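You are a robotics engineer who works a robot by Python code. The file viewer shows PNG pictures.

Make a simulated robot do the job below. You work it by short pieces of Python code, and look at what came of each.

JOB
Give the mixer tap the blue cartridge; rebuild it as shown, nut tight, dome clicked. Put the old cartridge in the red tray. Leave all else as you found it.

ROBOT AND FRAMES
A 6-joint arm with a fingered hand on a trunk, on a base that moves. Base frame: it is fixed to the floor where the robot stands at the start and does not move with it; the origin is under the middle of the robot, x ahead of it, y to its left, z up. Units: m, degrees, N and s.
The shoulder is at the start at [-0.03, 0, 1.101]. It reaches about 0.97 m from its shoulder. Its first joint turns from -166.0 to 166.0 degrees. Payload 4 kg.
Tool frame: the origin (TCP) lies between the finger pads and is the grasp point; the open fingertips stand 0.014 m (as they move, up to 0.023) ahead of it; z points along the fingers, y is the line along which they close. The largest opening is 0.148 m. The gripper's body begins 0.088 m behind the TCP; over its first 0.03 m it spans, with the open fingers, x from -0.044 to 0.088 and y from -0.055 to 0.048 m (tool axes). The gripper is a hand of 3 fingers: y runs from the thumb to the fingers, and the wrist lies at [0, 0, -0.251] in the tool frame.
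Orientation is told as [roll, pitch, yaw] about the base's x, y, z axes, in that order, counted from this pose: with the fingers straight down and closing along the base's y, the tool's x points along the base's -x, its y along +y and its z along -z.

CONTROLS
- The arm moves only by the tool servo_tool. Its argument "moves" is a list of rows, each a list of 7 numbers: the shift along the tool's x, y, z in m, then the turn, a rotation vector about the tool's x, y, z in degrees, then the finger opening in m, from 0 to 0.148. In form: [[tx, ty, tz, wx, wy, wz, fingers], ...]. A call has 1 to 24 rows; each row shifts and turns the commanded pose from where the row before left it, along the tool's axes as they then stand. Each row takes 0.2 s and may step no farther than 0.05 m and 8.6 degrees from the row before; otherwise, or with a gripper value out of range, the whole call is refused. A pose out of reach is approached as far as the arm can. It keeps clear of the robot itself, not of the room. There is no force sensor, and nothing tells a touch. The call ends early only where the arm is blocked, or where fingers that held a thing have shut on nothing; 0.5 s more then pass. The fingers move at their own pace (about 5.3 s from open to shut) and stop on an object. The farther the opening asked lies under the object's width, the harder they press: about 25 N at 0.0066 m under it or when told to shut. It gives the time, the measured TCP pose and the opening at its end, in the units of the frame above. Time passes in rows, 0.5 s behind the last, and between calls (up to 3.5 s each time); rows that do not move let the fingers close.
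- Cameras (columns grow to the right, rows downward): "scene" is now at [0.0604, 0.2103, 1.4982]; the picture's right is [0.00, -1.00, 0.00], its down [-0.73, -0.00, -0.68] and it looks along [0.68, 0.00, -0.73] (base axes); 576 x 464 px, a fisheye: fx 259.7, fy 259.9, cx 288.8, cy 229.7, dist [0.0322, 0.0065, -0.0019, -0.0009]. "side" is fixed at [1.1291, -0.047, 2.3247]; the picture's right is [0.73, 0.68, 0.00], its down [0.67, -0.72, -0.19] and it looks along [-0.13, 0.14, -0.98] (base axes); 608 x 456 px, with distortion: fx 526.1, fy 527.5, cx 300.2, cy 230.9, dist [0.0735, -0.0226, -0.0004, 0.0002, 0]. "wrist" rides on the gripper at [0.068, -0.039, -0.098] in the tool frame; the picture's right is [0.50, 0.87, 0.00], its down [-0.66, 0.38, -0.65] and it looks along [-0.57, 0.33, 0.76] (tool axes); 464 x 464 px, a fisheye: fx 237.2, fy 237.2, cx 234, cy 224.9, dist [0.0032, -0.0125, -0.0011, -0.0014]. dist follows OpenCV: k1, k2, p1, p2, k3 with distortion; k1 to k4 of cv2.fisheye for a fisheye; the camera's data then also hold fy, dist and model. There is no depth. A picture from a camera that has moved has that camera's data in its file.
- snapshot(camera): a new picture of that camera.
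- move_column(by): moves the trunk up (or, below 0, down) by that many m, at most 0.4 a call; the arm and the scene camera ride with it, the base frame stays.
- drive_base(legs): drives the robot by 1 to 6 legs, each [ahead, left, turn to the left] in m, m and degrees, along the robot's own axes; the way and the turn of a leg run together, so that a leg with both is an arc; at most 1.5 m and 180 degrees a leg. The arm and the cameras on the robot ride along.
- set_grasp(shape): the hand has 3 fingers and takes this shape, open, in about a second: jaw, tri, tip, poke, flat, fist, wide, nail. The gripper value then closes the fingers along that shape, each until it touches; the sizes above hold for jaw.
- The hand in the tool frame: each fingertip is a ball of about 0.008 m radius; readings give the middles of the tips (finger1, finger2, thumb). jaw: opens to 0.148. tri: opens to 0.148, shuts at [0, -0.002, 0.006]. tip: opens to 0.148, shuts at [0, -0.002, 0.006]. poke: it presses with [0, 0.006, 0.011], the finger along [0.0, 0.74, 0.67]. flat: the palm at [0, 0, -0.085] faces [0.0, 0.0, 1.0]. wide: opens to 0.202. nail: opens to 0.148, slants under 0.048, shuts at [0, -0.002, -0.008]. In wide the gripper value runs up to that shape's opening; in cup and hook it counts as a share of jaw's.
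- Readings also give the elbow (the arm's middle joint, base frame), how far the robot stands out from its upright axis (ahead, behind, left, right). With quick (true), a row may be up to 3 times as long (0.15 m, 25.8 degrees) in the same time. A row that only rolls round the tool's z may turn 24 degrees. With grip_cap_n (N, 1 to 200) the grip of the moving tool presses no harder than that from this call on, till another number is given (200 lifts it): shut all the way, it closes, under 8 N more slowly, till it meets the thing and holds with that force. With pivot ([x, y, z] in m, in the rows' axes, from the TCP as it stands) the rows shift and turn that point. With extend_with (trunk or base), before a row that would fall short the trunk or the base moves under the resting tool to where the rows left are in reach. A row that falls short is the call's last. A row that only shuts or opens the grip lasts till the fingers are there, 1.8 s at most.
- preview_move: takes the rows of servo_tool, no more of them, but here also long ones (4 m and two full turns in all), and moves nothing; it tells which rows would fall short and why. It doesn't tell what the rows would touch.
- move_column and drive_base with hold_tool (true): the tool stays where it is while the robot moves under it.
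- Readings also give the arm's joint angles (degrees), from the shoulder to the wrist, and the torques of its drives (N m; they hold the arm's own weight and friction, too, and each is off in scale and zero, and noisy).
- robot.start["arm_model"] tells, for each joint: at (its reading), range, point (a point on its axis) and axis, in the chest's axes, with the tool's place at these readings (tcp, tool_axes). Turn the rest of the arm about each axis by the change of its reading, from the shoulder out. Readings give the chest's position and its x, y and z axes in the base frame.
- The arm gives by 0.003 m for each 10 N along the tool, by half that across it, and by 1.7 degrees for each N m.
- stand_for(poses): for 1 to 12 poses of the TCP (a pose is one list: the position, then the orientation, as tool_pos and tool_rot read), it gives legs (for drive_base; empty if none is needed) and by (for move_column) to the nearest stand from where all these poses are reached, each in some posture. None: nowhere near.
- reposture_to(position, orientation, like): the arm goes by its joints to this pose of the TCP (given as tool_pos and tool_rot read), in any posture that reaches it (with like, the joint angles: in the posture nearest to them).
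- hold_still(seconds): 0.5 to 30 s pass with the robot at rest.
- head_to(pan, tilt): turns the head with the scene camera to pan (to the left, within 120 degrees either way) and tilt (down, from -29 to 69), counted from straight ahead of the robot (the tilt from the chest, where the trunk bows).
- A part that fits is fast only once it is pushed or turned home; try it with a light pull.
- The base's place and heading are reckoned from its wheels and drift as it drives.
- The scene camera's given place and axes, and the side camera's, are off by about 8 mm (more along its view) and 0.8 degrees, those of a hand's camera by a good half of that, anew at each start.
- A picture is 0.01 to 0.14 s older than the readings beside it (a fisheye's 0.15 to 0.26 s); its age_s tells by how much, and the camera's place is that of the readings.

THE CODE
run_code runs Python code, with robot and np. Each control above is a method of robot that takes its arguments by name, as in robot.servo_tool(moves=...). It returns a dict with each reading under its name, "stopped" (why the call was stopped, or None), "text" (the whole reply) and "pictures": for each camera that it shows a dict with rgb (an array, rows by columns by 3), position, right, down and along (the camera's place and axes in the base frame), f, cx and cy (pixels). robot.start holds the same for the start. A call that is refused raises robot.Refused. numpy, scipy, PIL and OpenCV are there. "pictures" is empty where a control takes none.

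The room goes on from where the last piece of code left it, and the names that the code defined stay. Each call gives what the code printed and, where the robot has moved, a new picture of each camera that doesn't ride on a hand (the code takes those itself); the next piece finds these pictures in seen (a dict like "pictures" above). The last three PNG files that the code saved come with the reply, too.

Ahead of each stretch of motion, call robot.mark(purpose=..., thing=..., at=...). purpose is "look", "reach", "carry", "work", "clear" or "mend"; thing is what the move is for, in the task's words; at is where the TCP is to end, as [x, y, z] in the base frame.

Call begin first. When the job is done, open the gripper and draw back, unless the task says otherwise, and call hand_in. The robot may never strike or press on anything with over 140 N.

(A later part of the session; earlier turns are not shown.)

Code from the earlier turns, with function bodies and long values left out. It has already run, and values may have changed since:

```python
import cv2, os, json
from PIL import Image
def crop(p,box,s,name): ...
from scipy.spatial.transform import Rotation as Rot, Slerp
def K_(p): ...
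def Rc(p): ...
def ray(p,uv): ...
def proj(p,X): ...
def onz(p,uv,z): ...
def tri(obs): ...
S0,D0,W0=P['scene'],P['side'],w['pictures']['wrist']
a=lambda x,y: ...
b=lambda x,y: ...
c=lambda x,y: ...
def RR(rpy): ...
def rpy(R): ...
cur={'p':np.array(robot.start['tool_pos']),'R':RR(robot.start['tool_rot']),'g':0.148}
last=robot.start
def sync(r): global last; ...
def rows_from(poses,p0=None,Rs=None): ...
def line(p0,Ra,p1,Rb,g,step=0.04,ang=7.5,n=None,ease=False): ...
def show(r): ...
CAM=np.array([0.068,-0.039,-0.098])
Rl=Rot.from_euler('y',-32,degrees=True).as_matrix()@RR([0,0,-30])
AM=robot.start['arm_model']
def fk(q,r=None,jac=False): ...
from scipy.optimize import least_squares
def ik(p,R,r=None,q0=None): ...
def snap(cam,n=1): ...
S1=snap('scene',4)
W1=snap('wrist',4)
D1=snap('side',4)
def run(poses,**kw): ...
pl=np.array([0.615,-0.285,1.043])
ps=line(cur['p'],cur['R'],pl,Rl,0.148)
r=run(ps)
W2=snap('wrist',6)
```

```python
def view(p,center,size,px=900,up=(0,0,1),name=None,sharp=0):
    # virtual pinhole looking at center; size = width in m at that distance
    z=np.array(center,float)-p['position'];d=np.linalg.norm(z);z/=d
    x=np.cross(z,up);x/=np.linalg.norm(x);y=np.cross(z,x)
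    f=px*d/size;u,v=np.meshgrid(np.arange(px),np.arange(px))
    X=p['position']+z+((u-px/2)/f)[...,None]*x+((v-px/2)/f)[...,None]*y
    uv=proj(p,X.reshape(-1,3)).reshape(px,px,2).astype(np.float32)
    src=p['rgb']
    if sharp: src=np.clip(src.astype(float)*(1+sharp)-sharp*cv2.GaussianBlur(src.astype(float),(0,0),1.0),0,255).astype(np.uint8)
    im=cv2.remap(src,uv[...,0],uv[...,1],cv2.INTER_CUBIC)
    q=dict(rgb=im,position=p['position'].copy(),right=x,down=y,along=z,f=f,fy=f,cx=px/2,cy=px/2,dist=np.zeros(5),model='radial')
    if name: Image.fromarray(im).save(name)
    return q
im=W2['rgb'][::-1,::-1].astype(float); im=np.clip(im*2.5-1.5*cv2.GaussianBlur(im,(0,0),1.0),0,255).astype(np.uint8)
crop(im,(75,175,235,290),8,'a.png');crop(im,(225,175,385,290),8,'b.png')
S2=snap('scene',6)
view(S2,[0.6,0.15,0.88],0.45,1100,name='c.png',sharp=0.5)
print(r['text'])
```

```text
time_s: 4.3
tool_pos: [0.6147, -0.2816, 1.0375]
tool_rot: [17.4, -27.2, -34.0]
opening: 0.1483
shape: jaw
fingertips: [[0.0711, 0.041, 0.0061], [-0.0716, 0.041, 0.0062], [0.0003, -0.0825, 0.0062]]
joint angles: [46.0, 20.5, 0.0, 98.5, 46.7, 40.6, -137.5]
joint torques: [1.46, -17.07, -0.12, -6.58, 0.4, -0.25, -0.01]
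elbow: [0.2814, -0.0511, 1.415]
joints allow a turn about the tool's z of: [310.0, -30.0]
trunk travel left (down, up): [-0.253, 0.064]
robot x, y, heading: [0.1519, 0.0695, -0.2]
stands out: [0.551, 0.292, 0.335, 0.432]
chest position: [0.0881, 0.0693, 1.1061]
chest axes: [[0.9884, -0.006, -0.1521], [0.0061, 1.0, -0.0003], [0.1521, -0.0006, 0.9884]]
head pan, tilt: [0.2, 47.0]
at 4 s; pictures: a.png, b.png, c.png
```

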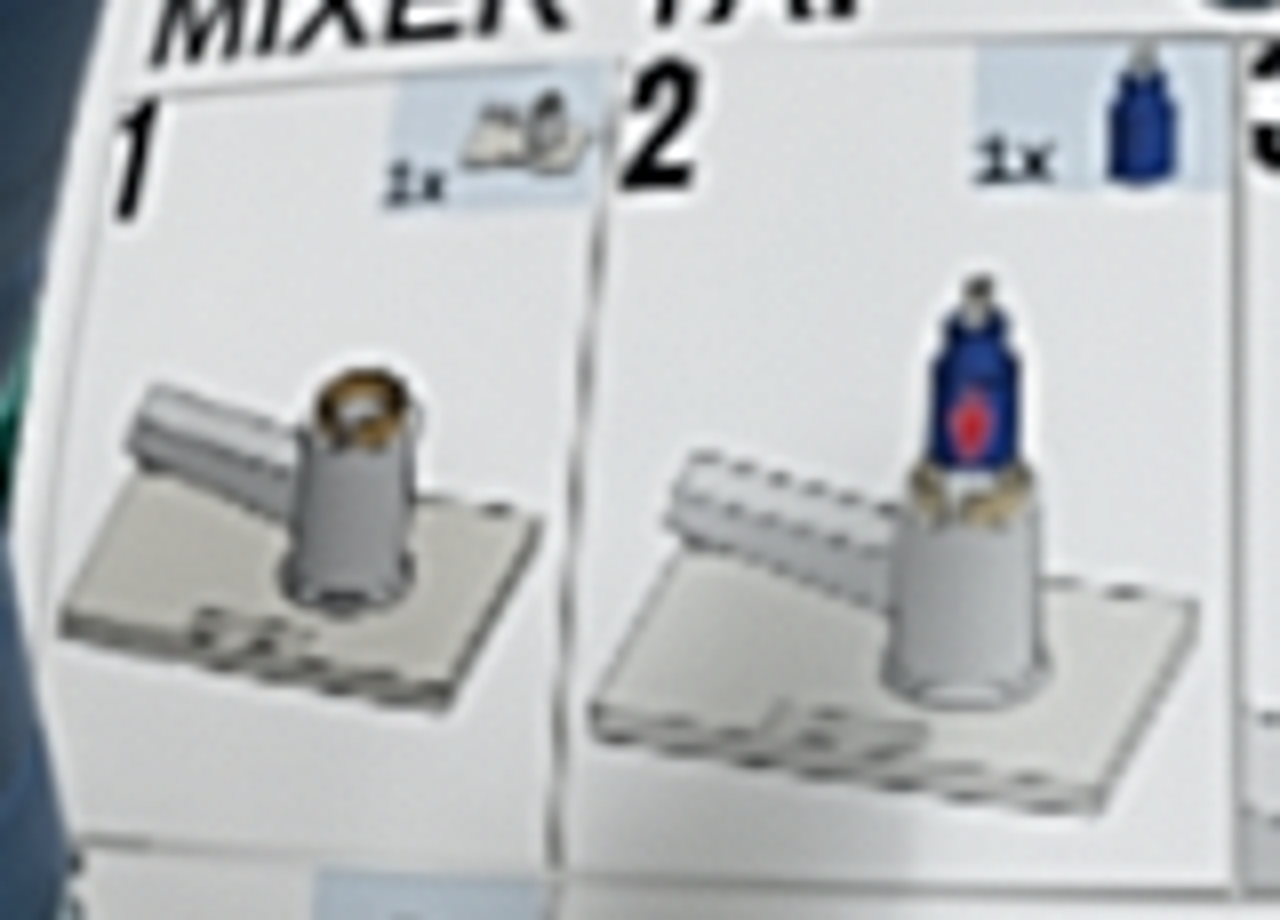

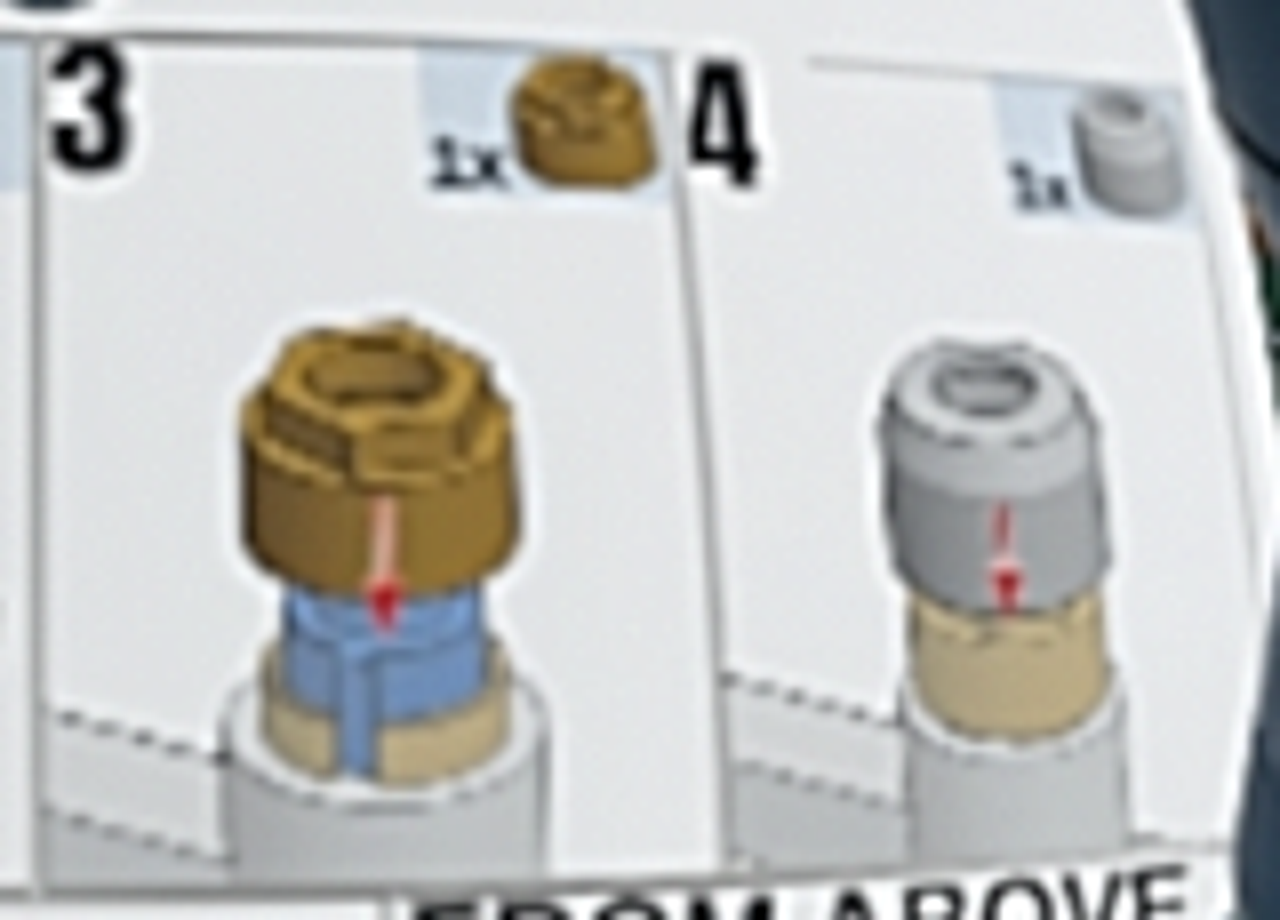

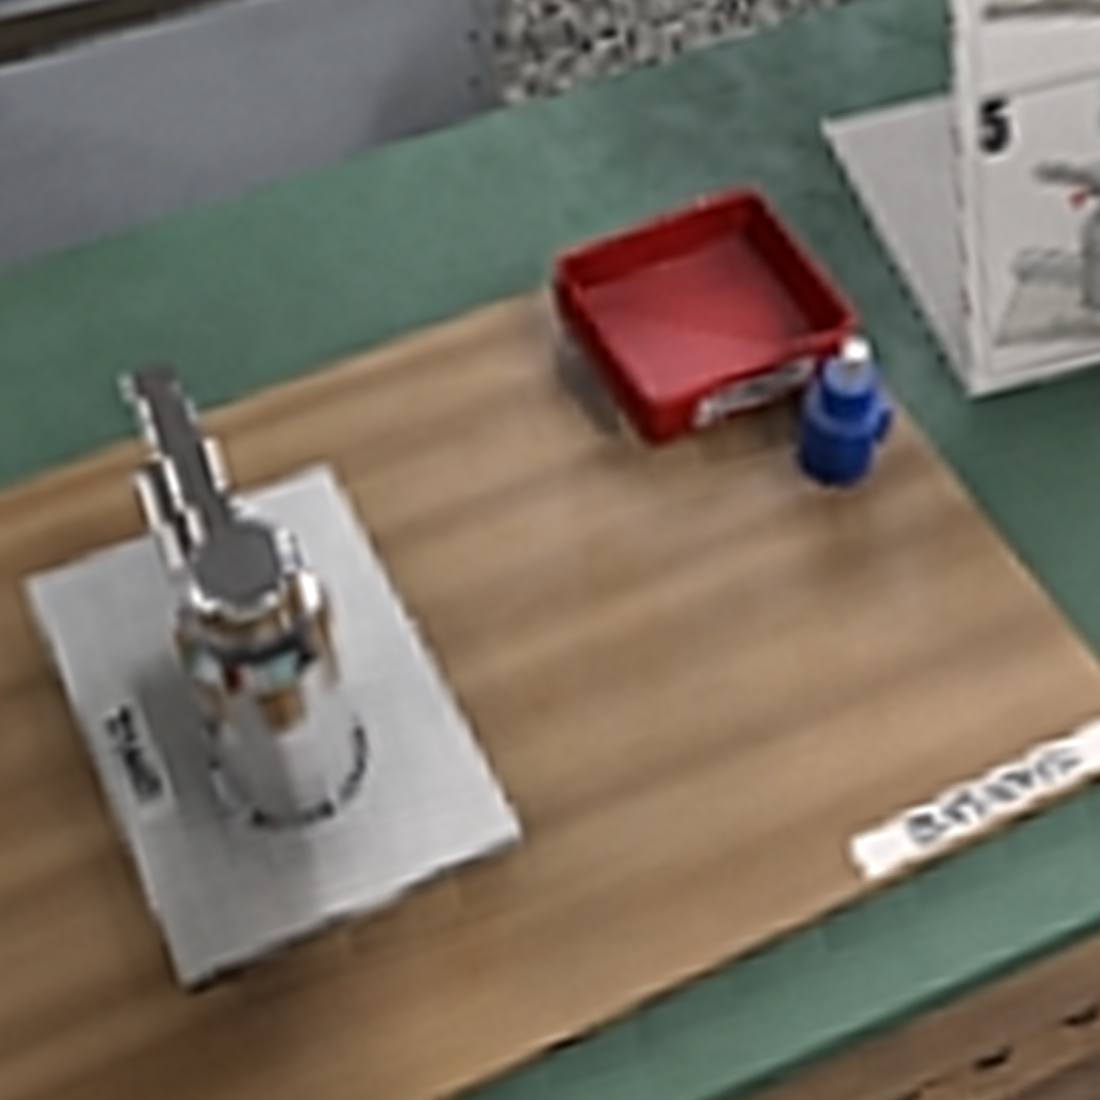

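```python
LOG={}
def wsnap(name,n=4):
    p=snap('wrist',n); p['tp']=cur['p'].copy(); p['tR']=cur['R'].copy(); p['tips']=np.array(last['fingertips']); p['q']=np.array(last['joint angles']); LOG[name]=p; return p
def path(wps,g,step=0.045,ang=8.0,blend=0.03,ease=True,nmin=1):
    """wps: list of (pos,R); smooth path from current pose through the waypoints with rounded corners"""
    Ps=[cur['p'].copy()]+[np.array(w[0],float) for w in wps]; Rs=[cur['R'].copy()]+[w[1] for w in wps]
    rv=[Rot.from_matrix(Rs[i].T@Rs[i+1]).as_rotvec() for i in range(len(wps))]
    cost=np.array([max(np.linalg.norm(Ps[i+1]-Ps[i])/step,np.degrees(np.linalg.norm(rv[i]))/ang,1e-6) for i in range(len(wps))])
    cum=np.r_[0,np.cumsum(cost)];T=cum[-1]
    if ease and T>2.5:
        n=int(np.ceil(T+1.0)); wts=np.ones(n); wts[0]=wts[-1]=0.5
    else:
        n=max(nmin,int(np.ceil(T))); wts=np.ones(n)
    ss=np.cumsum(wts)/wts.sum()*T; out=[]
    for s in ss:
        i=min(np.searchsorted(cum,s-1e-9)-1,len(wps)-1); i=max(i,0); t=(s-cum[i])/cost[i]
        out.append((Ps[i]+(Ps[i+1]-Ps[i])*t,Rs[i]@Rot.from_rotvec(rv[i]*t).as_matrix(),g if np.isscalar(g) else g[i]))
    return out
def Y(y): return RR([0,0,y])
for nm,p_ in(('W0',W0),('W1',W1),('W2',W2)): LOG[nm]=p_
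t=[0.56,0.273,1.06]
ps=path([(t,Y(-81))],0.095)
print(len(ps),robot.preview_move(moves=rows_from(ps))['text'])
robot.mark(purpose='reach',thing='tap lever',at=t)
r=run(ps)
W3=wsnap('W3');S3=snap('scene',4)
crop(W3,(0,0,464,464),2.5,'a.png')
print({k:v for k,v in W3.items() if k!='rgb'})
```

```text
14 every row is in reach
fingertips at the last pose, as now bent (base frame): [[0.592, 0.347, 1.057], [0.613, 0.206, 1.057], [0.481, 0.258, 1.058]]
{'stopped': None, 'time_s': 7.6, 'tool_pos': [0.5596, 0.2737, 1.0628], 'tool_rot': [-0.3, -0.5, -81.3], 'opening': 0.096, 'fingertips': [[0.0484, 0.028, 0.0057], [-0.0481, 0.0282, 0.0065], [0.0002, -0.055, 0.0057]], 'joint angles': [-27.3, 12.2, 0.0, 97.6, -4.9, 62.8, 20.3], 'joint torques': [-0.59, -15.36, -0.38, -6.25, 0.06, -0.11, 0.04]}
err mm [-0.4  0.7  2.8] deg [-0.54  0.22 -0.3 ]
{'position': array([0.5106, 0.3352, 1.1587]), 'right': array([ 0.7809,  0.6245, -0.0086]), 'down': array([ 0.4755, -0.5857,  0.6564]), 'along': array([ 0.405 , -0.5167, -0.7544]), 'f': 237.2, 'cx': 234.0, 'cy': 224.9, 'fy': 237.2, 'dist': array([ 0.0032, -0.0125, -0.0011, -0.0014]), 'model': 'fisheye', 'age_s': 0.183, 'tp': array([0.5596, 0.2737, 1.0628]), 'tR': array([[-0.1513,  0.9885, -0.0039],
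       [ 0.9885,  0.1512, -0.0094],
       [-0.0087, -0.0052, -0.9999]]), 'tips': array([[ 0.0484,  0.028 ,  0.0057],
       [-0.0481,  0.0282,  0.0065],
       [ 0.0002, -0.055 ,  0.0057]]), 'q': array([-27.3,  12.2,   0. ,  97.6,  -4.9,  62.8,  20.3])}
at 8 s; pictures: scene, side, a.png
```

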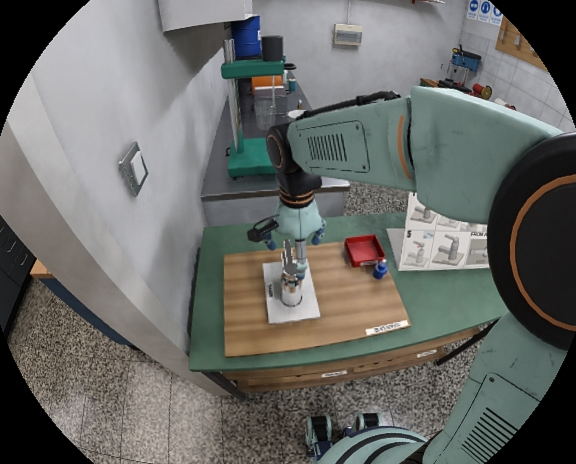

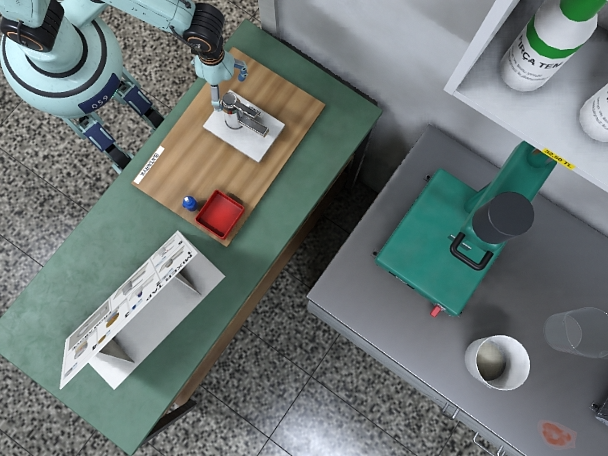

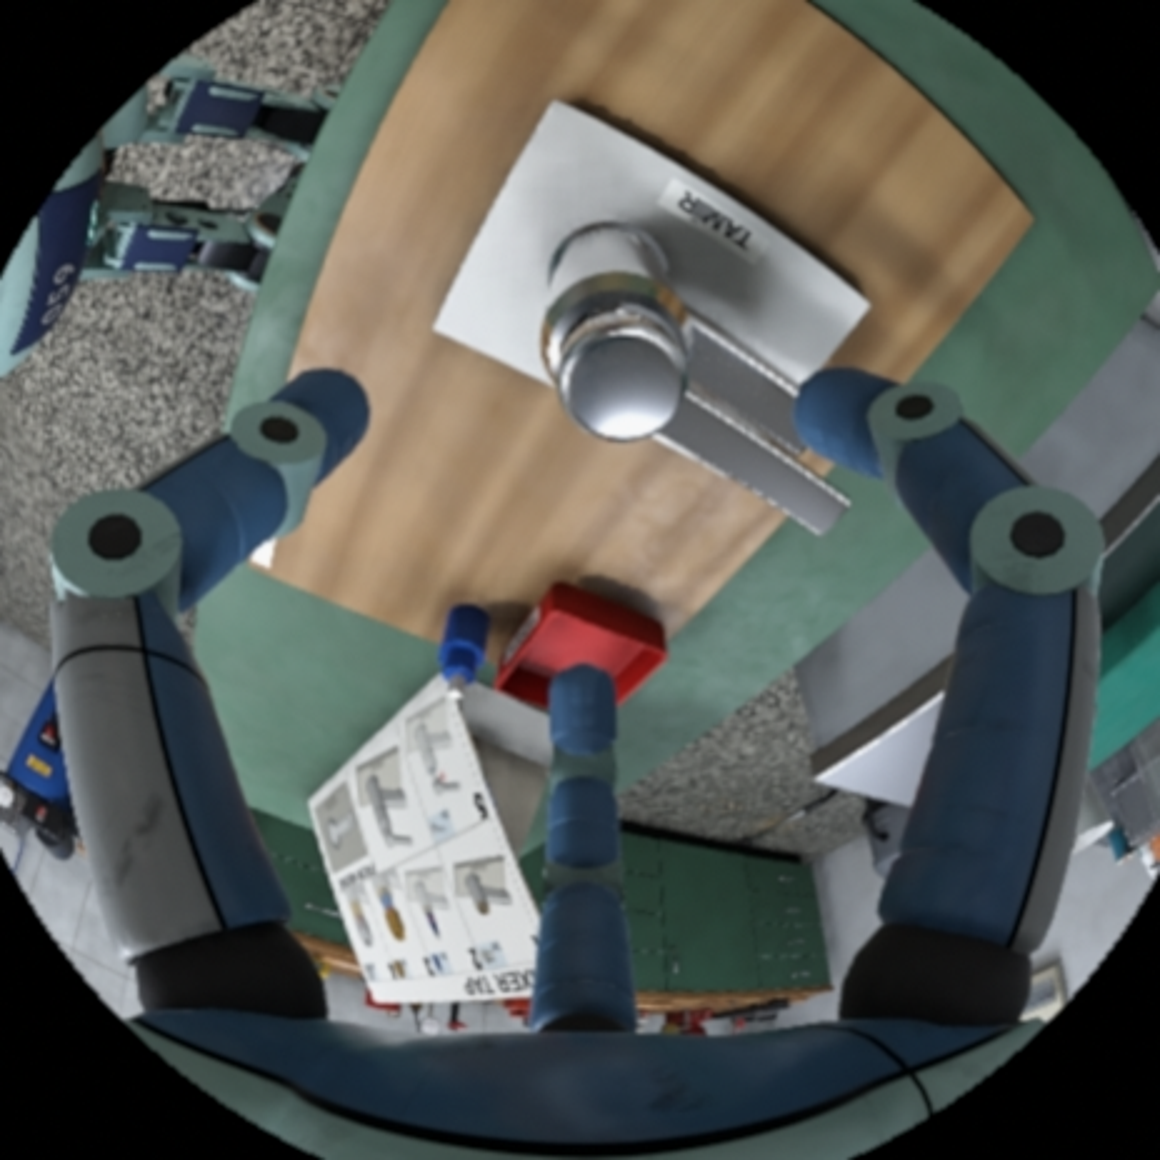

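```python
W0['tp']=np.array([0.3455,-0.0163,1.1151]);W0['tR']=RR([0,0,0]);W0['q']=[2.8,-7.6,0,113.2,0.5,65.7,-93.0]
W1['tp']=np.array([0.4939,0.0501,1.1173]);W1['tR']=RR([0.1,-0.1,-0.4]);W1['q']=[2.8,-7.6,0,113.2,0.5,65.7,-93.0]
W2['tp']=np.array([0.6147,-0.2816,1.0375]);W2['tR']=RR([17.4,-27.2,-34.0]);W2['q']=[46.0,20.5,0.0,98.5,46.7,40.6,-137.5]
for k,p in LOG.items():
    print(k,p['tR'].T@(p['position']-p['tp']),(p['tR'].T@Rc(p)).T.ravel(), fk(p['q'])[0]-p['tp'])
for p in (S0,S1,S2,S3): print(p['position'],p['right'],p['along'])
print(D0['position'],D1['position'],D0['right'],D1['right'])
print(r['text'])
crop(W1,(0,0,464,464),2.5,'a.png');crop(W2,(0,0,464,464),2.5,'b.png');crop(W0,(0,0,464,464),2.5,'c.png')
```

```text
W0 [ 0.0689 -0.0382 -0.0982] [ 0.5009  0.8655  0.001  -0.6549  0.3797 -0.6534 -0.5659  0.3267  0.757 ] [0.1478 0.0667 0.0015]
W1 [ 0.0685 -0.038  -0.095 ] [ 0.5004  0.8658  0.0032 -0.6555  0.3813 -0.6518 -0.5656  0.324   0.7584] [-0.0006  0.0003 -0.0007]
W2 [ 0.0688 -0.0407 -0.0977] [ 0.4987  0.8668  0.0004 -0.6563  0.3779 -0.6531 -0.5662  0.3254  0.7574] [-0.0009 -0.0016  0.0004]
W3 [ 0.0674 -0.0396 -0.0963] [ 0.4993  0.8664 -0.0003 -0.6566  0.378  -0.6527 -0.5654  0.3262  0.7577] [ 0.0001 -0.0014  0.    ]
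[0.0604 0.2103 1.4982] [ 0.0037 -1.      0.    ] [ 0.6815  0.0025 -0.7318]
[0.2108 0.2792 1.4981] [-0.0024 -1.      0.0003] [ 0.6809 -0.0018 -0.7324]
[0.2101 0.2794 1.4981] [-0.0023 -1.      0.0003] [ 0.6816 -0.0018 -0.7317]
[0.2102 0.2789 1.4982] [-0.0024 -1.      0.    ] [ 0.6815 -0.0016 -0.7318]
[ 1.1291 -0.047   2.3247] [ 1.1291 -0.047   2.3247] [0.73   0.6834 0.    ] [0.73   0.6834 0.    ]
time_s: 7.6
tool_pos: [0.5596, 0.2737, 1.0628]
tool_rot: [-0.3, -0.5, -81.3]
opening: 0.096
shape: jaw
fingertips: [[0.0484, 0.028, 0.0057], [-0.0481, 0.0282, 0.0065], [0.0002, -0.055, 0.0057]]
joint angles: [-27.3, 12.2, 0.0, 97.6, -4.9, 62.8, 20.3]
joint torques: [-0.59, -15.36, -0.38, -6.25, 0.06, -0.11, 0.04]
elbow: [0.2752, 0.1223, 1.4408]
joints allow a turn about the tool's z of: [150.0, -190.0]
trunk travel left (down, up): [-0.253, 0.064]
robot x, y, heading: [0.1519, 0.0695, -0.2]
stands out: [0.468, 0.291, 0.334, 0.26]
chest position: [0.0882, 0.0689, 1.1061]
chest axes: [[0.9883, -0.006, -0.1521], [0.0061, 1.0, 0.0], [0.1521, -0.001, 0.9884]]
head pan, tilt: [0.2, 47.0]
at 8 s; pictures: a.png, b.png, c.png
```

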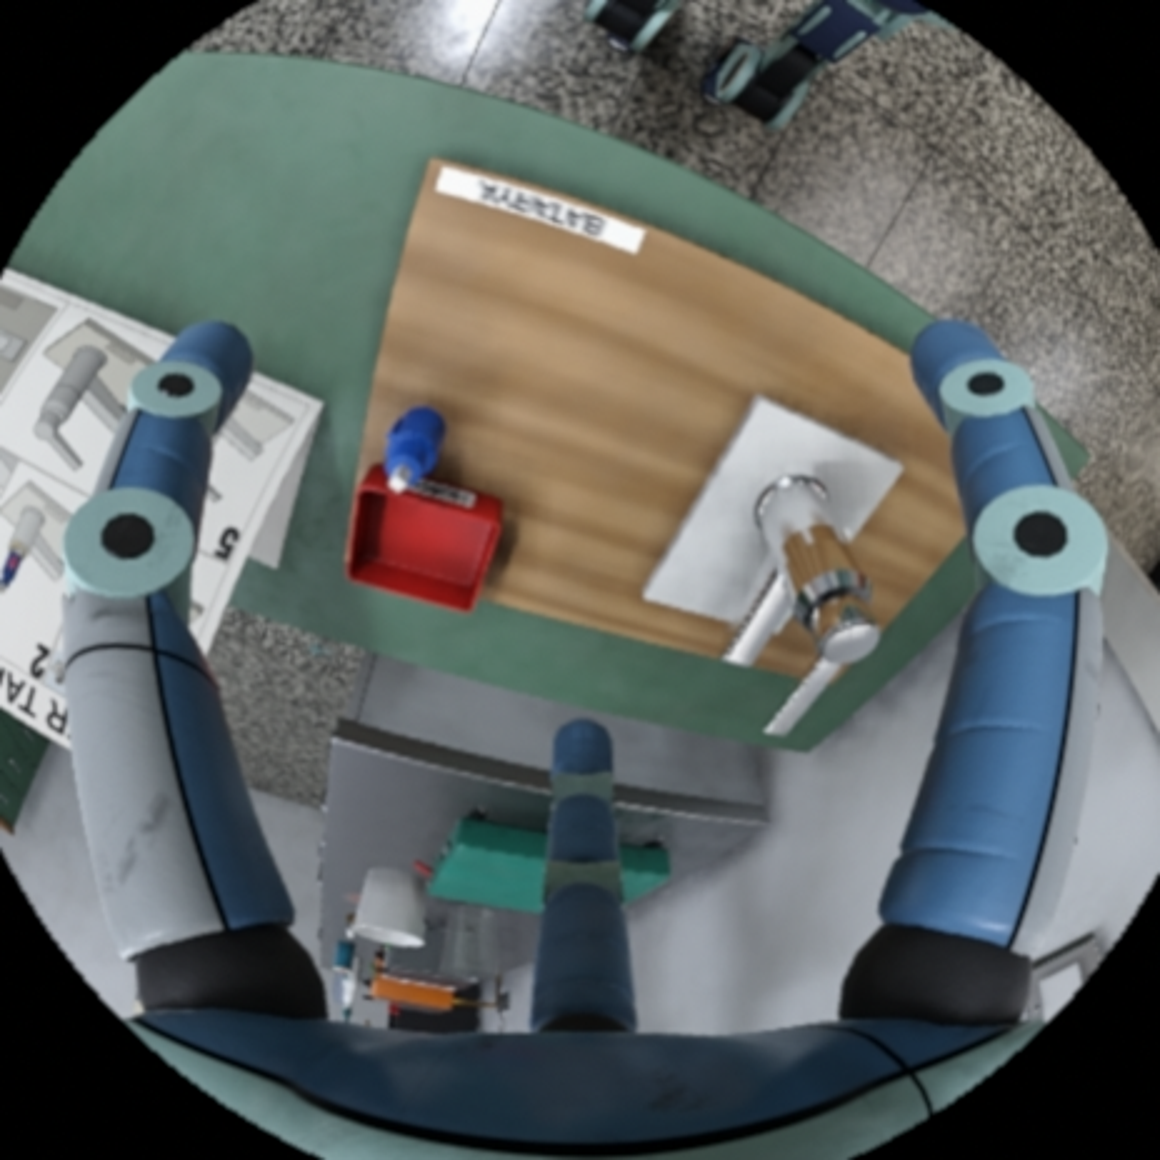

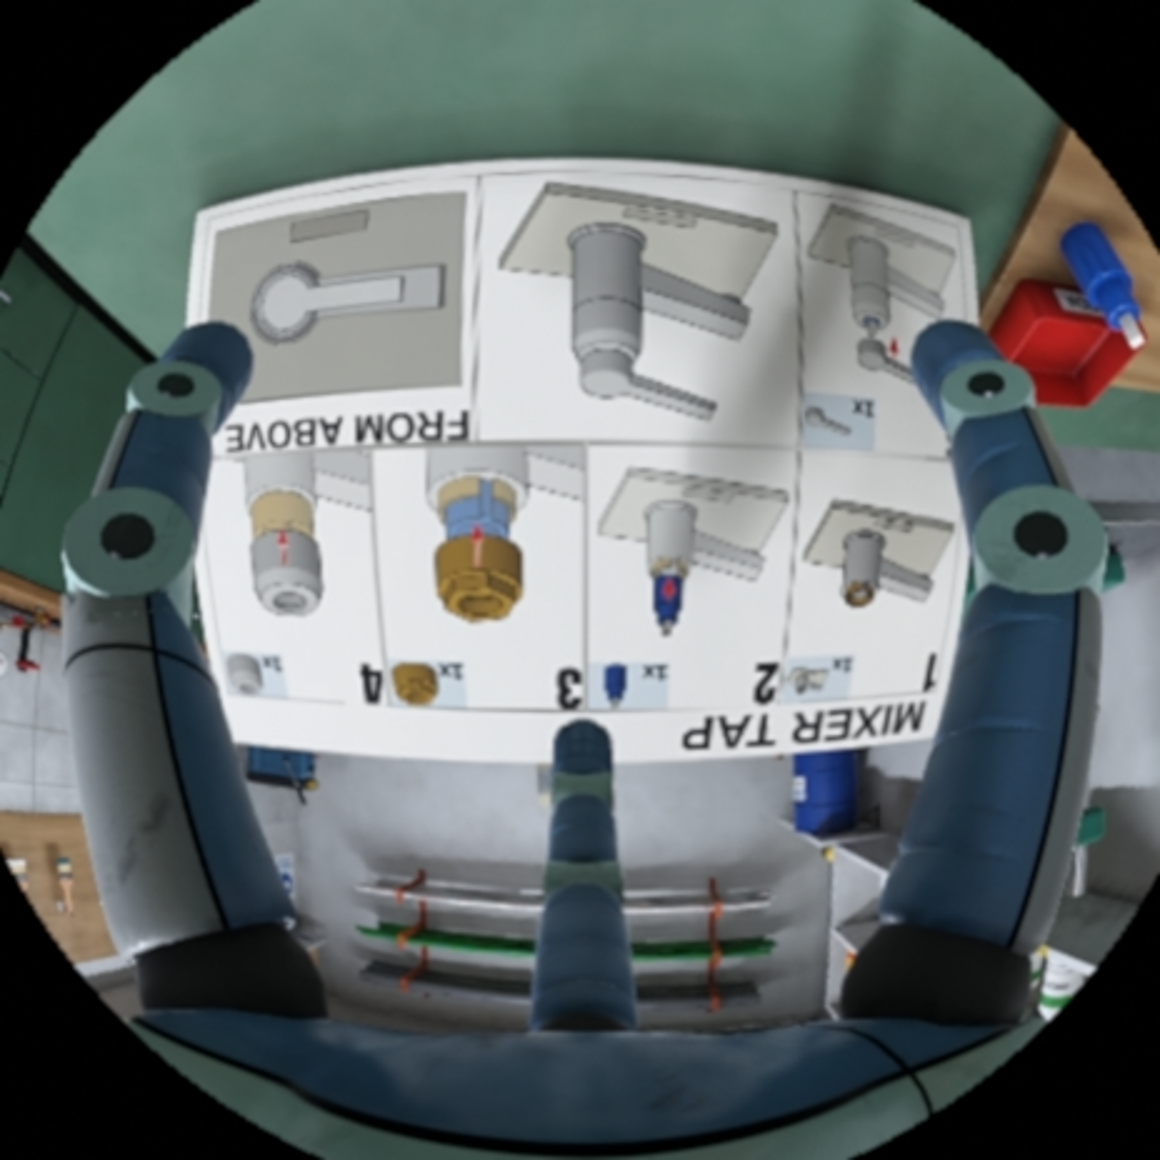

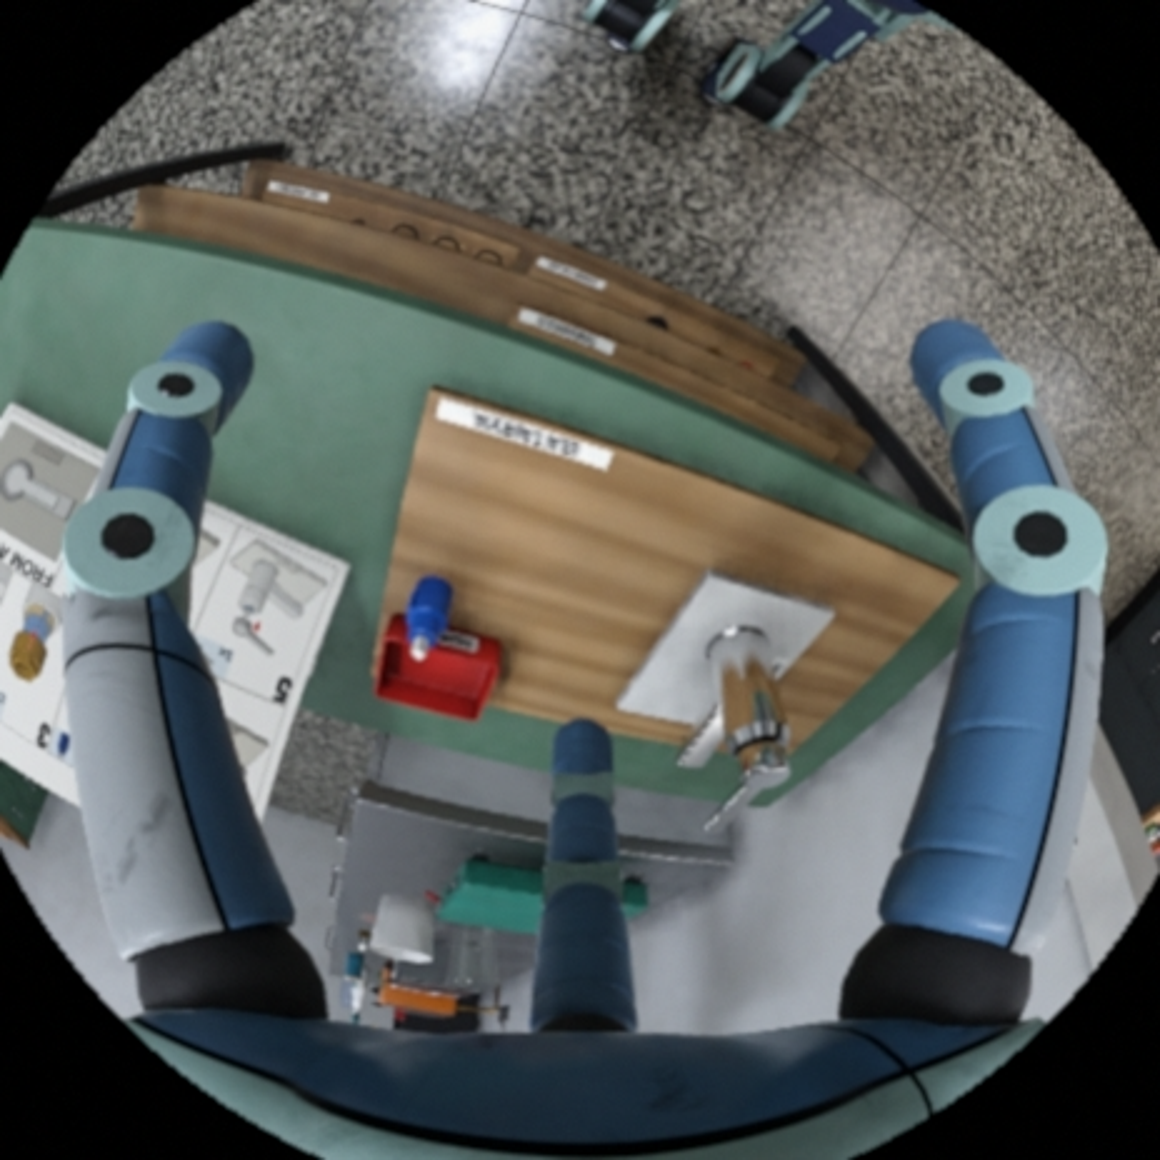

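```python
def T_(p,R):
    T=np.eye(4);T[:3,:3]=R;T[:3,3]=p;return T
inv=np.linalg.inv
RCT=Rot.from_matrix([p['tR'].T@Rc(p) for p in (W0,W1,W2,W3)]).mean().as_matrix()
print(RCT.T)
CAM=np.array([0.068,-0.0393,-0.0975])
def tool_from_cam(p):
    R=Rot.from_matrix(Rc(p)).as_matrix()@RCT.T; return p['position']-R@CAM,R
CH={'chest position':np.array([0.0882,0.0691,1.1061]),'chest axes':Rot.from_matrix(np.array([[0.9883,-0.006,-0.1521],[0.0061,1.0,-0.0001],[0.1521,-0.0008,0.9884]])).as_matrix()}
d1=inv(T_(W1['tp'],W1['tR']))@T_(pl,Rl); d2=inv(T_(W2['tp'],W2['tR']))@T_([0.56,0.273,1.06],Y(-81))
HIST=[]
for dT,p in ((np.eye(4),W1),(d1,W2),(d1@d2,W3)):
    pc,Rc_=tool_from_cam(p);pf,Rf=fk(p['q'],CH)
    print(p['tp'],pc,pf,rpy(p['tR']),rpy(Rc_),rpy(Rf))
    HIST.append(dict(dT=dT,p=(p['tp']+pc)/2,R=Rc_,pf=pf,free=True))
def fitcmd(key='p',verbose=True):
    H=[h for h in HIST if h['free']]
    def f(x):
        T0=T_(x[:3],RR(x[3:]));o=[]
        for h in H:
            T=T0@h['dT'];o+=[*(h[key]-T[:3,3])/0.001,*Rot.from_matrix(h['R']@T[:3,:3].T).as_rotvec(degrees=True)/0.4]
        return np.array(o)
    s=least_squares(f,[0.494,0.05,1.116,0,0,0])
    if verbose: print(s.x);print((s.fun.reshape(-1,6)*[1,1,1,.4,.4,.4]).round(2))
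    return T_(s.x[:3],RR(s.x[3:]))
fitcmd();fitcmd('pf')
for i in range(3):
    q=robot.snapshot(camera='wrist');print(q.keys(),q['pictures']['wrist']['position'],q['pictures']['wrist']['along'])
```

```text
[[ 0.4998  0.8661  0.0011]
 [-0.6558  0.3792 -0.6527]
 [-0.5658  0.3255  0.7576]]
[0.4939 0.0501 1.1173] [0.4934 0.0512 1.1147] [0.4933 0.0506 1.1166] [ 0.1 -0.1 -0.4] [-0.0432 -0.1031 -0.3621] [ 0.024   0.0467 -0.3206]
[ 0.6147 -0.2816  1.0375] [ 0.6134 -0.2825  1.037 ] [ 0.6138 -0.283   1.038 ] [ 17.4 -27.2 -34. ] [ 17.4819 -27.1782 -34.081 ] [ 17.4337 -27.1674 -34.1165]
[0.5596 0.2737 1.0628] [0.5594 0.2731 1.0616] [0.5597 0.2725 1.0628] [ -0.3  -0.5 -81.3] [ -0.2317  -0.4558 -81.3354] [ -0.1861  -0.4434 -81.3481]
[ 0.4925  0.052   1.1147  0.3423  0.1975 -0.182 ]
[[ 1.2  -1.37  1.3  -0.39 -0.3  -0.18]
 [-0.38  0.27 -1.08 -0.07 -0.25  0.01]
 [-0.82  1.1  -0.23 -0.63 -0.06 -0.28]]
[ 0.4923  0.0514  1.1153  0.3262  0.1839 -0.2254]
[[ 0.95 -0.86  1.29 -0.37 -0.29 -0.14]
 [-0.28  0.02 -1.1  -0.05 -0.23  0.05]
 [-0.68  0.83 -0.19 -0.61 -0.05 -0.24]]
dict_keys(['stopped', 'text', 'taken', 'pictures']) [0.5106 0.3352 1.1587] [ 0.405  -0.5167 -0.7544]
dict_keys(['stopped', 'text', 'taken', 'pictures']) [0.5106 0.3352 1.1587] [ 0.405  -0.5167 -0.7544]
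dict_keys(['stopped', 'text', 'taken', 'pictures']) [0.5106 0.3352 1.1587] [ 0.405  -0.5167 -0.7544]
at 8 s; pictures: none, as the robot has not moved
```

```python
e=lambda x,y:(x/2.5-.5,y/2.5-.5)
OBS={'W0':{'bnr':e(431,389),'bnl':e(960,580),'pnr':e(711,573),'pnl':e(834,613),'pfr':e(618,708),'cbl':e(349,564),'l1':e(441,398),'l2':e(613,451),'l3':e(607,469),'l4':e(436,418),'tfl':e(480,719),'tfr':e(376,697)},
'W1':{'bnr':e(431,159),'pnr':e(760,396),'pnl':e(903,467),'pfr':e(644,596),'cbl':e(324,402),'l1':e(441,167),'l2':e(645,230),'l3':e(637,253),'l4':e(435,192),'tfl':e(472,612),'tfr':e(348,578),'hub':e(853,640),'btop':e(398,485)},
'W2':{'cbl':e(970,218),'cbr':e(197,212),'btop':e(1138,343),'tfr':e(1086,408)},
'W3':{'bnr':e(248,565),'bfl':e(1034,217),'pnr':e(434,327),'pnl':e(555,101),'pfl':e(871,305),'cbr':e(307,802),'hub':e(622,388),'btop':e(455,694),'tfl':e(668,655),'l4':e(270,568)}}
def posed(p,tp,tR,m):
    q=dict(p);R=tR@RCT@Rot.from_rotvec(m[3:6]).as_matrix();q['position']=tp+tR@(CAM+m[:3]);q['right'],q['down'],q['along']=R.T;return q
for k,p in LOG.items():
    pc,Rc_=tool_from_cam(p); p['mp']=(pc+p['tp'])/2; p['mR']=Rot.from_matrix([Rc_,p['tR']]).mean().as_matrix()
names=sorted({n for o in OBS.values() for n in o})
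X0=[]
for n in names:
    ob=[(LOG[k],o[n]) for k,o in OBS.items() if n in o]
    X0.append(tri(ob)[0] if len(ob)>1 else onz(ob[0][0],ob[0][1],0.835)); 
    if len(ob)>1: print(n,*tri(ob))
ks=list(OBS)
def f(x):
    m=x[:6];o=[*(m[:3]/0.003),*(m[3:]/0.006)];X=dict(zip(names,x[6+6*len(ks):].reshape(-1,3)))
    for i,k in enumerate(ks):
        d=x[6+6*i:12+6*i];s=[0.004,0.004,0.0008,0.0012,0.0012,0.006] if k=='W0' else [0.0008]*3+[0.0012]*3
        o+=list(d/s);p=LOG[k];q=posed(p,p['mp']+d[:3],Rot.from_rotvec(d[3:]).as_matrix()@p['mR'],m)
        for n,uv in OBS[k].items(): o+=list((proj(q,X[n])-uv)/0.5)
    for a_,b_ in(('pnr','pnl'),('pnr','pfr'),('pnl','pfl'),('bnr','bnl'),('bnr','bfl'),('l1','l2'),('l1','l3'),('l1','l4')): o.append((X[a_][2]-X[b_][2])/0.0002)
    o+=list((X['pnr']+X['pfl']-X['pnl']-X['pfr'])/0.0002); o.append((X['pnl']-X['pnr'])@(X['pfr']-X['pnr'])/0.2/0.0002)
    return np.array(o)
s=least_squares(f,np.r_[np.zeros(6+6*len(ks)),np.ravel(X0)],x_scale=0.001)
sd=np.sqrt(np.diag(inv(s.jac.T@s.jac)))
M=s.x[:6];print('mount',M,sd[:6],'cost',2*s.cost,len(s.fun)-len(s.x));print(s.x[6:30].reshape(-1,6))
X=dict(zip(names,s.x[30:].reshape(-1,3)));print(X,sd[30:].reshape(-1,3)[names.index('hub')])
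print(np.linalg.norm(X['pnl']-X['pnr']),np.linalg.norm(X['pfr']-X['pnr']),np.degrees(np.arctan2(*(X['pfr']-X['pnr'])[1::-1])))
def circ(c,r,n=72,R=np.eye(3)):
    t=np.linspace(0,2*np.pi,n+1);return np.array(c)+(np.c_[r*np.cos(t),r*np.sin(t),0*t])@R.T
def ball(p,c,r):
    z=c-p['position'];z/=np.linalg.norm(z);x=np.cross(z,[0.3,0.2,1]);x/=np.linalg.norm(x);return circ(c,r,R=np.array([x,np.cross(z,x),z]).T)
def draw(p,curves,box=(0,0,464,464),s=2.5,name='a.png',col=(255,255,0)):
    im=np.array(Image.fromarray(p['rgb']).crop(box).resize((int((box[2]-box[0])*s),int((box[3]-box[1])*s)),Image.BICUBIC))
    for C in curves:
        uv=(np.atleast_2d(proj(p,C))+.5-box[:2])*s-.5
        if len(uv)==1: cv2.circle(im,tuple(int(v) for v in uv[0]),3,col,-1)
        else: cv2.polylines(im,[(uv*16).astype(np.int32)],False,col,1,cv2.LINE_AA,4)
    Image.fromarray(im).save(name)
for m,nm in((np.zeros(6),'a.png'),(M,'b.png')):
    q=posed(W3,W3['mp'],W3['mR'],m);draw(q,[ball(q,W3['mp']+W3['mR']@t,0.008) for t in W3['tips']]+[circ(X['hub'],0.02)],(90,60,380,330),4,nm)
```

```text
bnr [ 0.4732 -0.0659  0.8347] [0.0011, 0.0031, 0.0041]
btop [0.6485 0.0078 0.9113] [0.0042, 0.0033, 0.0013]
cbl [ 0.6656 -0.0735  0.833 ] [0.0018, 0.0031, 0.0047]
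cbr [ 0.6574 -0.49    0.8317] [0.0011, 0.0011]
hub [0.5666 0.2812 0.9867] [0.0005, 0.0005]
l1 [ 0.4781 -0.058   0.8343] [0.0009, 0.0009]
l2 [0.4566 0.0714 0.833 ] [0.0005, 0.0005]
l3 [0.472  0.0752 0.8336] [0.0008, 0.0008]
l4 [ 0.4917 -0.0538  0.8361] [0.0014, 0.0029, 0.0042]
pfr [0.7012 0.2267 0.8538] [0.0021, 0.0021]
pnl [0.4873 0.339  0.8437] [0.0012, 0.0031, 0.004]
pnr [0.5081 0.2004 0.843 ] [0.0017, 0.0031, 0.003]
tfl [0.7734 0.1033 0.8696] [0.002, 0.003, 0.0016]
tfr [ 0.7039 -0.0056  0.9341] [0.0064, 0.0147, 0.0125]
mount [-0.0072  0.0061  0.0031 -0.006   0.0038  0.0133] [0.0018 0.0015 0.0026 0.0028 0.0033 0.0032] cost 311.3273831945023 39
[[ 0.0059  0.0039 -0.0003 -0.0012 -0.0003  0.0027]
 [-0.0005  0.0002 -0.0015  0.0012  0.0011 -0.0005]
 [ 0.0001 -0.0005  0.0013  0.0012 -0.0001 -0.0008]
 [ 0.0002  0.0002  0.0005 -0.0008  0.      0.0014]]
{'bfl': array([0.7281, 0.4955, 0.8445]), 'bnl': array([0.404 , 0.4474, 0.8445]), 'bnr': array([ 0.4802, -0.0532,  0.8445]), 'btop': array([0.654 , 0.0136, 0.918 ]), 'cbl': array([ 0.6764, -0.0631,  0.8315]), 'cbr': array([ 0.6635, -0.4795,  0.8392]), 'hub': array([0.5715, 0.2789, 0.996 ]), 'l1': array([ 0.4823, -0.0447,  0.8467]), 'l2': array([0.4627, 0.0793, 0.8467]), 'l3': array([0.4776, 0.0829, 0.8467]), 'l4': array([ 0.498 , -0.0415,  0.8467]), 'pfl': array([0.6876, 0.3651, 0.8574]), 'pfr': array([0.7078, 0.2324, 0.8574]), 'pnl': array([0.4956, 0.3358, 0.8574]), 'pnr': array([0.5158, 0.203 , 0.8574]), 'tfl': array([0.7694, 0.1072, 0.8815]), 'tfr': array([0.7152, 0.004 , 0.9343])} [0.0013 0.0014 0.0033]
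0.13424330627321562 0.19421145063355116 8.680839847345856
at 8 s; pictures: a.png, b.png
```

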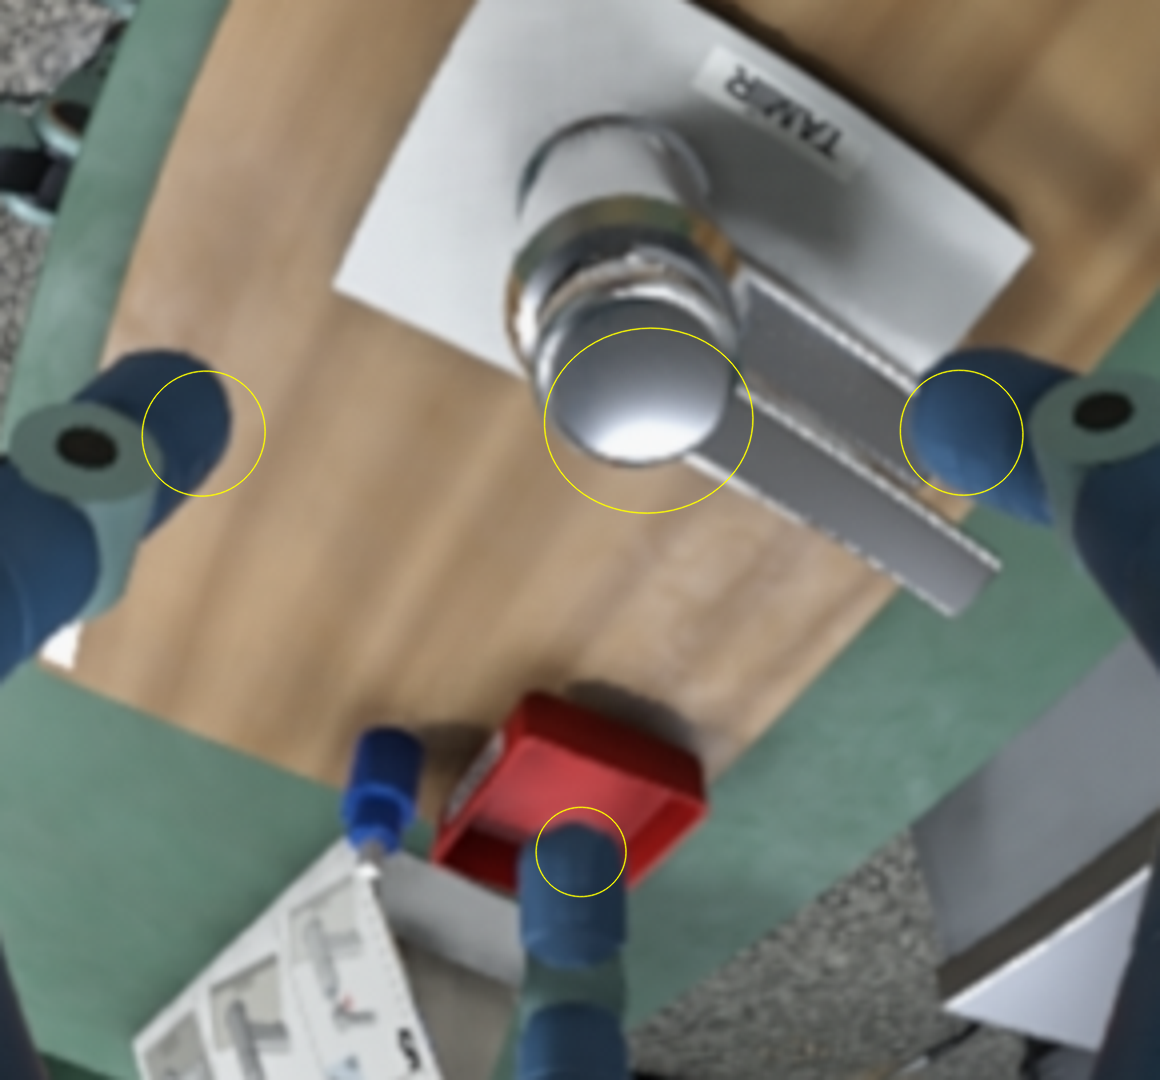

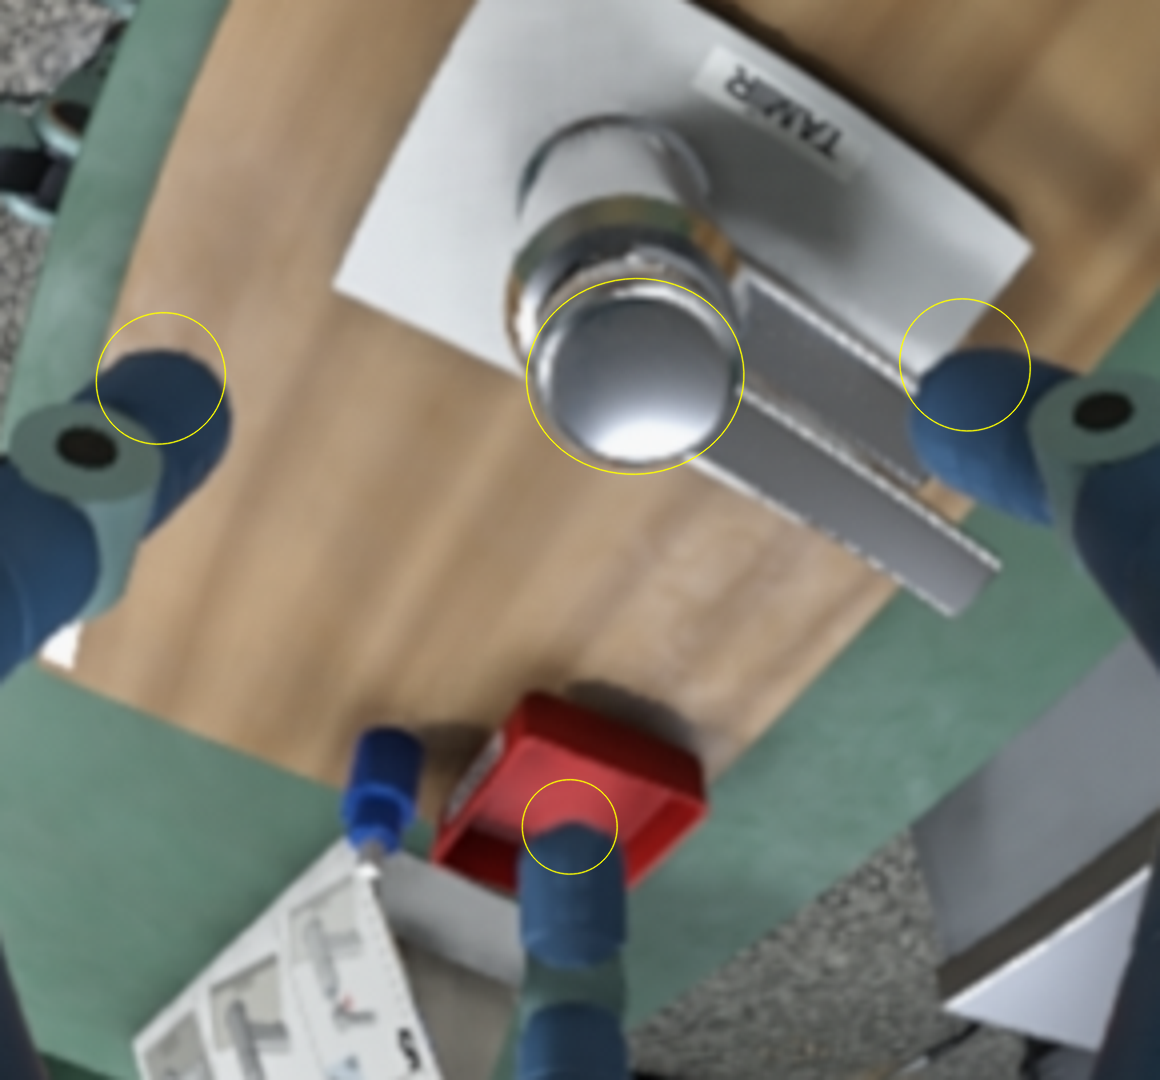

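```python
OBS['W2'].pop('tfr',None); OBS['W3'].pop('bnr',None)
ur=np.array([np.cos(np.radians(-30)),np.sin(np.radians(-30)),0]); ul=np.array([0.5,0.8660254,0])
SYM=[(e(176,384),e(985,383)),(e(128,536),e(1040,534)),(e(135,957),e(1032,956))]
MID=[e(583,722),e(583,870),e(584,1025)]
def handres(m):
    q=posed(W0,np.zeros(3),np.eye(3),m);o=[]
    Mi=np.eye(3)-2*np.outer(ul,ul)
    for u,v in SYM:
        d1_=ray(q,u);d2_=Mi@ray(q,v); 
        P1=q['position']+d1_*0.11; P2=Mi@q['position']+d2_*0.11
        dd=P1-P2; dd-=d1_*(dd@d1_); o+=list(dd/0.0005)
    for u in MID: o.append((q['position']+ray(q,u)*0.15)@ul/0.0004)
    return o
def f2(x): return np.r_[f(x),handres(x[:6])]
X0=[X[n] for n in names]
s=least_squares(f2,np.r_[np.zeros(30),np.ravel(X0)],x_scale=0.001,loss='soft_l1')
sd=np.sqrt(np.abs(np.diag(np.linalg.pinv(s.jac.T@s.jac))))
M=s.x[:6];print('mount',M,sd[:6],'cost',2*s.cost,len(s.fun)-len(s.x));print(s.x[6:30].reshape(-1,6));print(s.fun.round(1))
X=dict(zip(names,s.x[30:].reshape(-1,3)));print(X,sd[30:].reshape(-1,3)[names.index('hub')])
print(np.linalg.norm(X['pnl']-X['pnr']),np.linalg.norm(X['pfr']-X['pnr']),np.degrees(np.arctan2(*(X['pfr']-X['pnr'])[1::-1])))
q=posed(W3,W3['mp'],W3['mR'],M);draw(q,[ball(q,W3['mp']+W3['mR']@t,0.008) for t in W3['tips']]+[circ(X['hub'],0.019),circ([*X['hub'][:2],X['pnr'][2]],0.031)],(90,60,380,330),4,'a.png')
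q=posed(W1,W1['mp'],W1['mR'],M);draw(q,[ball(q,W1['mp']+W1['mR']@t,0.008) for t in np.array(robot.start['fingertips'])]+[circ(X['hub'],0.019),circ([*X['hub'][:2],X['pnr'][2]],0.031)],(40,100,430,330),3.5,'b.png')
```

```text
mount [-0.0031  0.0021  0.0066 -0.003   0.0064  0.0033] [0.0022 0.0014 0.004  0.0035 0.003  0.0018] cost 31.96868695080277 47
[[ 0.0014  0.0004 -0.0001 -0.0001  0.0001 -0.0017]
 [-0.0011  0.0002  0.      0.0004  0.0008 -0.0002]
 [ 0.0004 -0.0001  0.0001  0.0001 -0.0002 -0.0003]
 [ 0.0003 -0.0001 -0.     -0.0003 -0.0004  0.0005]]
[-1.   0.7  2.2 -0.5  1.1  0.6  0.4  0.1 -0.2 -0.1  0.1 -0.3  0.  -0.
 -0.  -0.  -0.7  0.4  0.6 -1.1 -0.6 -1.5  1.1 -0.1 -0.4  0.2  0.4  0.2
  0.1  0.   0.3 -0.  -1.8  1.2  0.1 -0.  -1.4  0.2  0.1  0.3  0.7 -0.2
 -0.  -0.   0.8  1.5  0.3 -1.7  0.4  0.3 -0.4 -0.4  0.3 -0.1 -0.4 -0.1
 -0.1 -0.   0.  -0.6  0.5 -0.3 -0.1  0.  -1.1  1.5  0.4 -0.5  0.5 -0.1
  0.2  0.1 -0.1 -0.2 -0.1  0.4 -0.  -0.1 -0.2  0.1  0.4 -0.2 -0.1 -0.3
 -0.3  0.4  0.  -0.   0.2  0.5  0.2 -0.5 -0.3  0.6  0.1  0.2 -0.3 -0.5
  0.2  0.5 -0.  -0.4  0.9  0.4 -0.1 -0.  -0.   0.   0.   0.   0.  -0.
 -0.   0.2 -0.   0.3  0.3 -0.9 -0.3  0.1  1.2  0.9  0.1 -0.3  0.5  0.3
 -0.1  0. ]
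{'bfl': array([0.7278, 0.5062, 0.8286]), 'bnl': array([0.3957, 0.4527, 0.8286]), 'bnr': array([ 0.4779, -0.0617,  0.8286]), 'btop': array([0.6523, 0.0109, 0.9085]), 'cbl': array([ 0.6714, -0.0684,  0.8255]), 'cbr': array([ 0.6648, -0.4857,  0.8291]), 'hub': array([0.568 , 0.2812, 0.9874]), 'l1': array([ 0.4795, -0.0527,  0.8325]), 'l2': array([0.4581, 0.075 , 0.8325]), 'l3': array([0.4735, 0.0789, 0.8325]), 'l4': array([ 0.4953, -0.0494,  0.8325]), 'pfl': array([0.6863, 0.3707, 0.8436]), 'pfr': array([0.7084, 0.2343, 0.8436]), 'pnl': array([0.489 , 0.3386, 0.8436]), 'pnr': array([0.5112, 0.2023, 0.8436]), 'tfl': array([0.7734, 0.1059, 0.8684]), 'tfr': array([0.7843, 0.0002, 0.8744])} [0.0015 0.0015 0.005 ]
0.1381214918532603 0.1998563750514815 9.231135226487911
at 8 s; pictures: a.png, b.png
```

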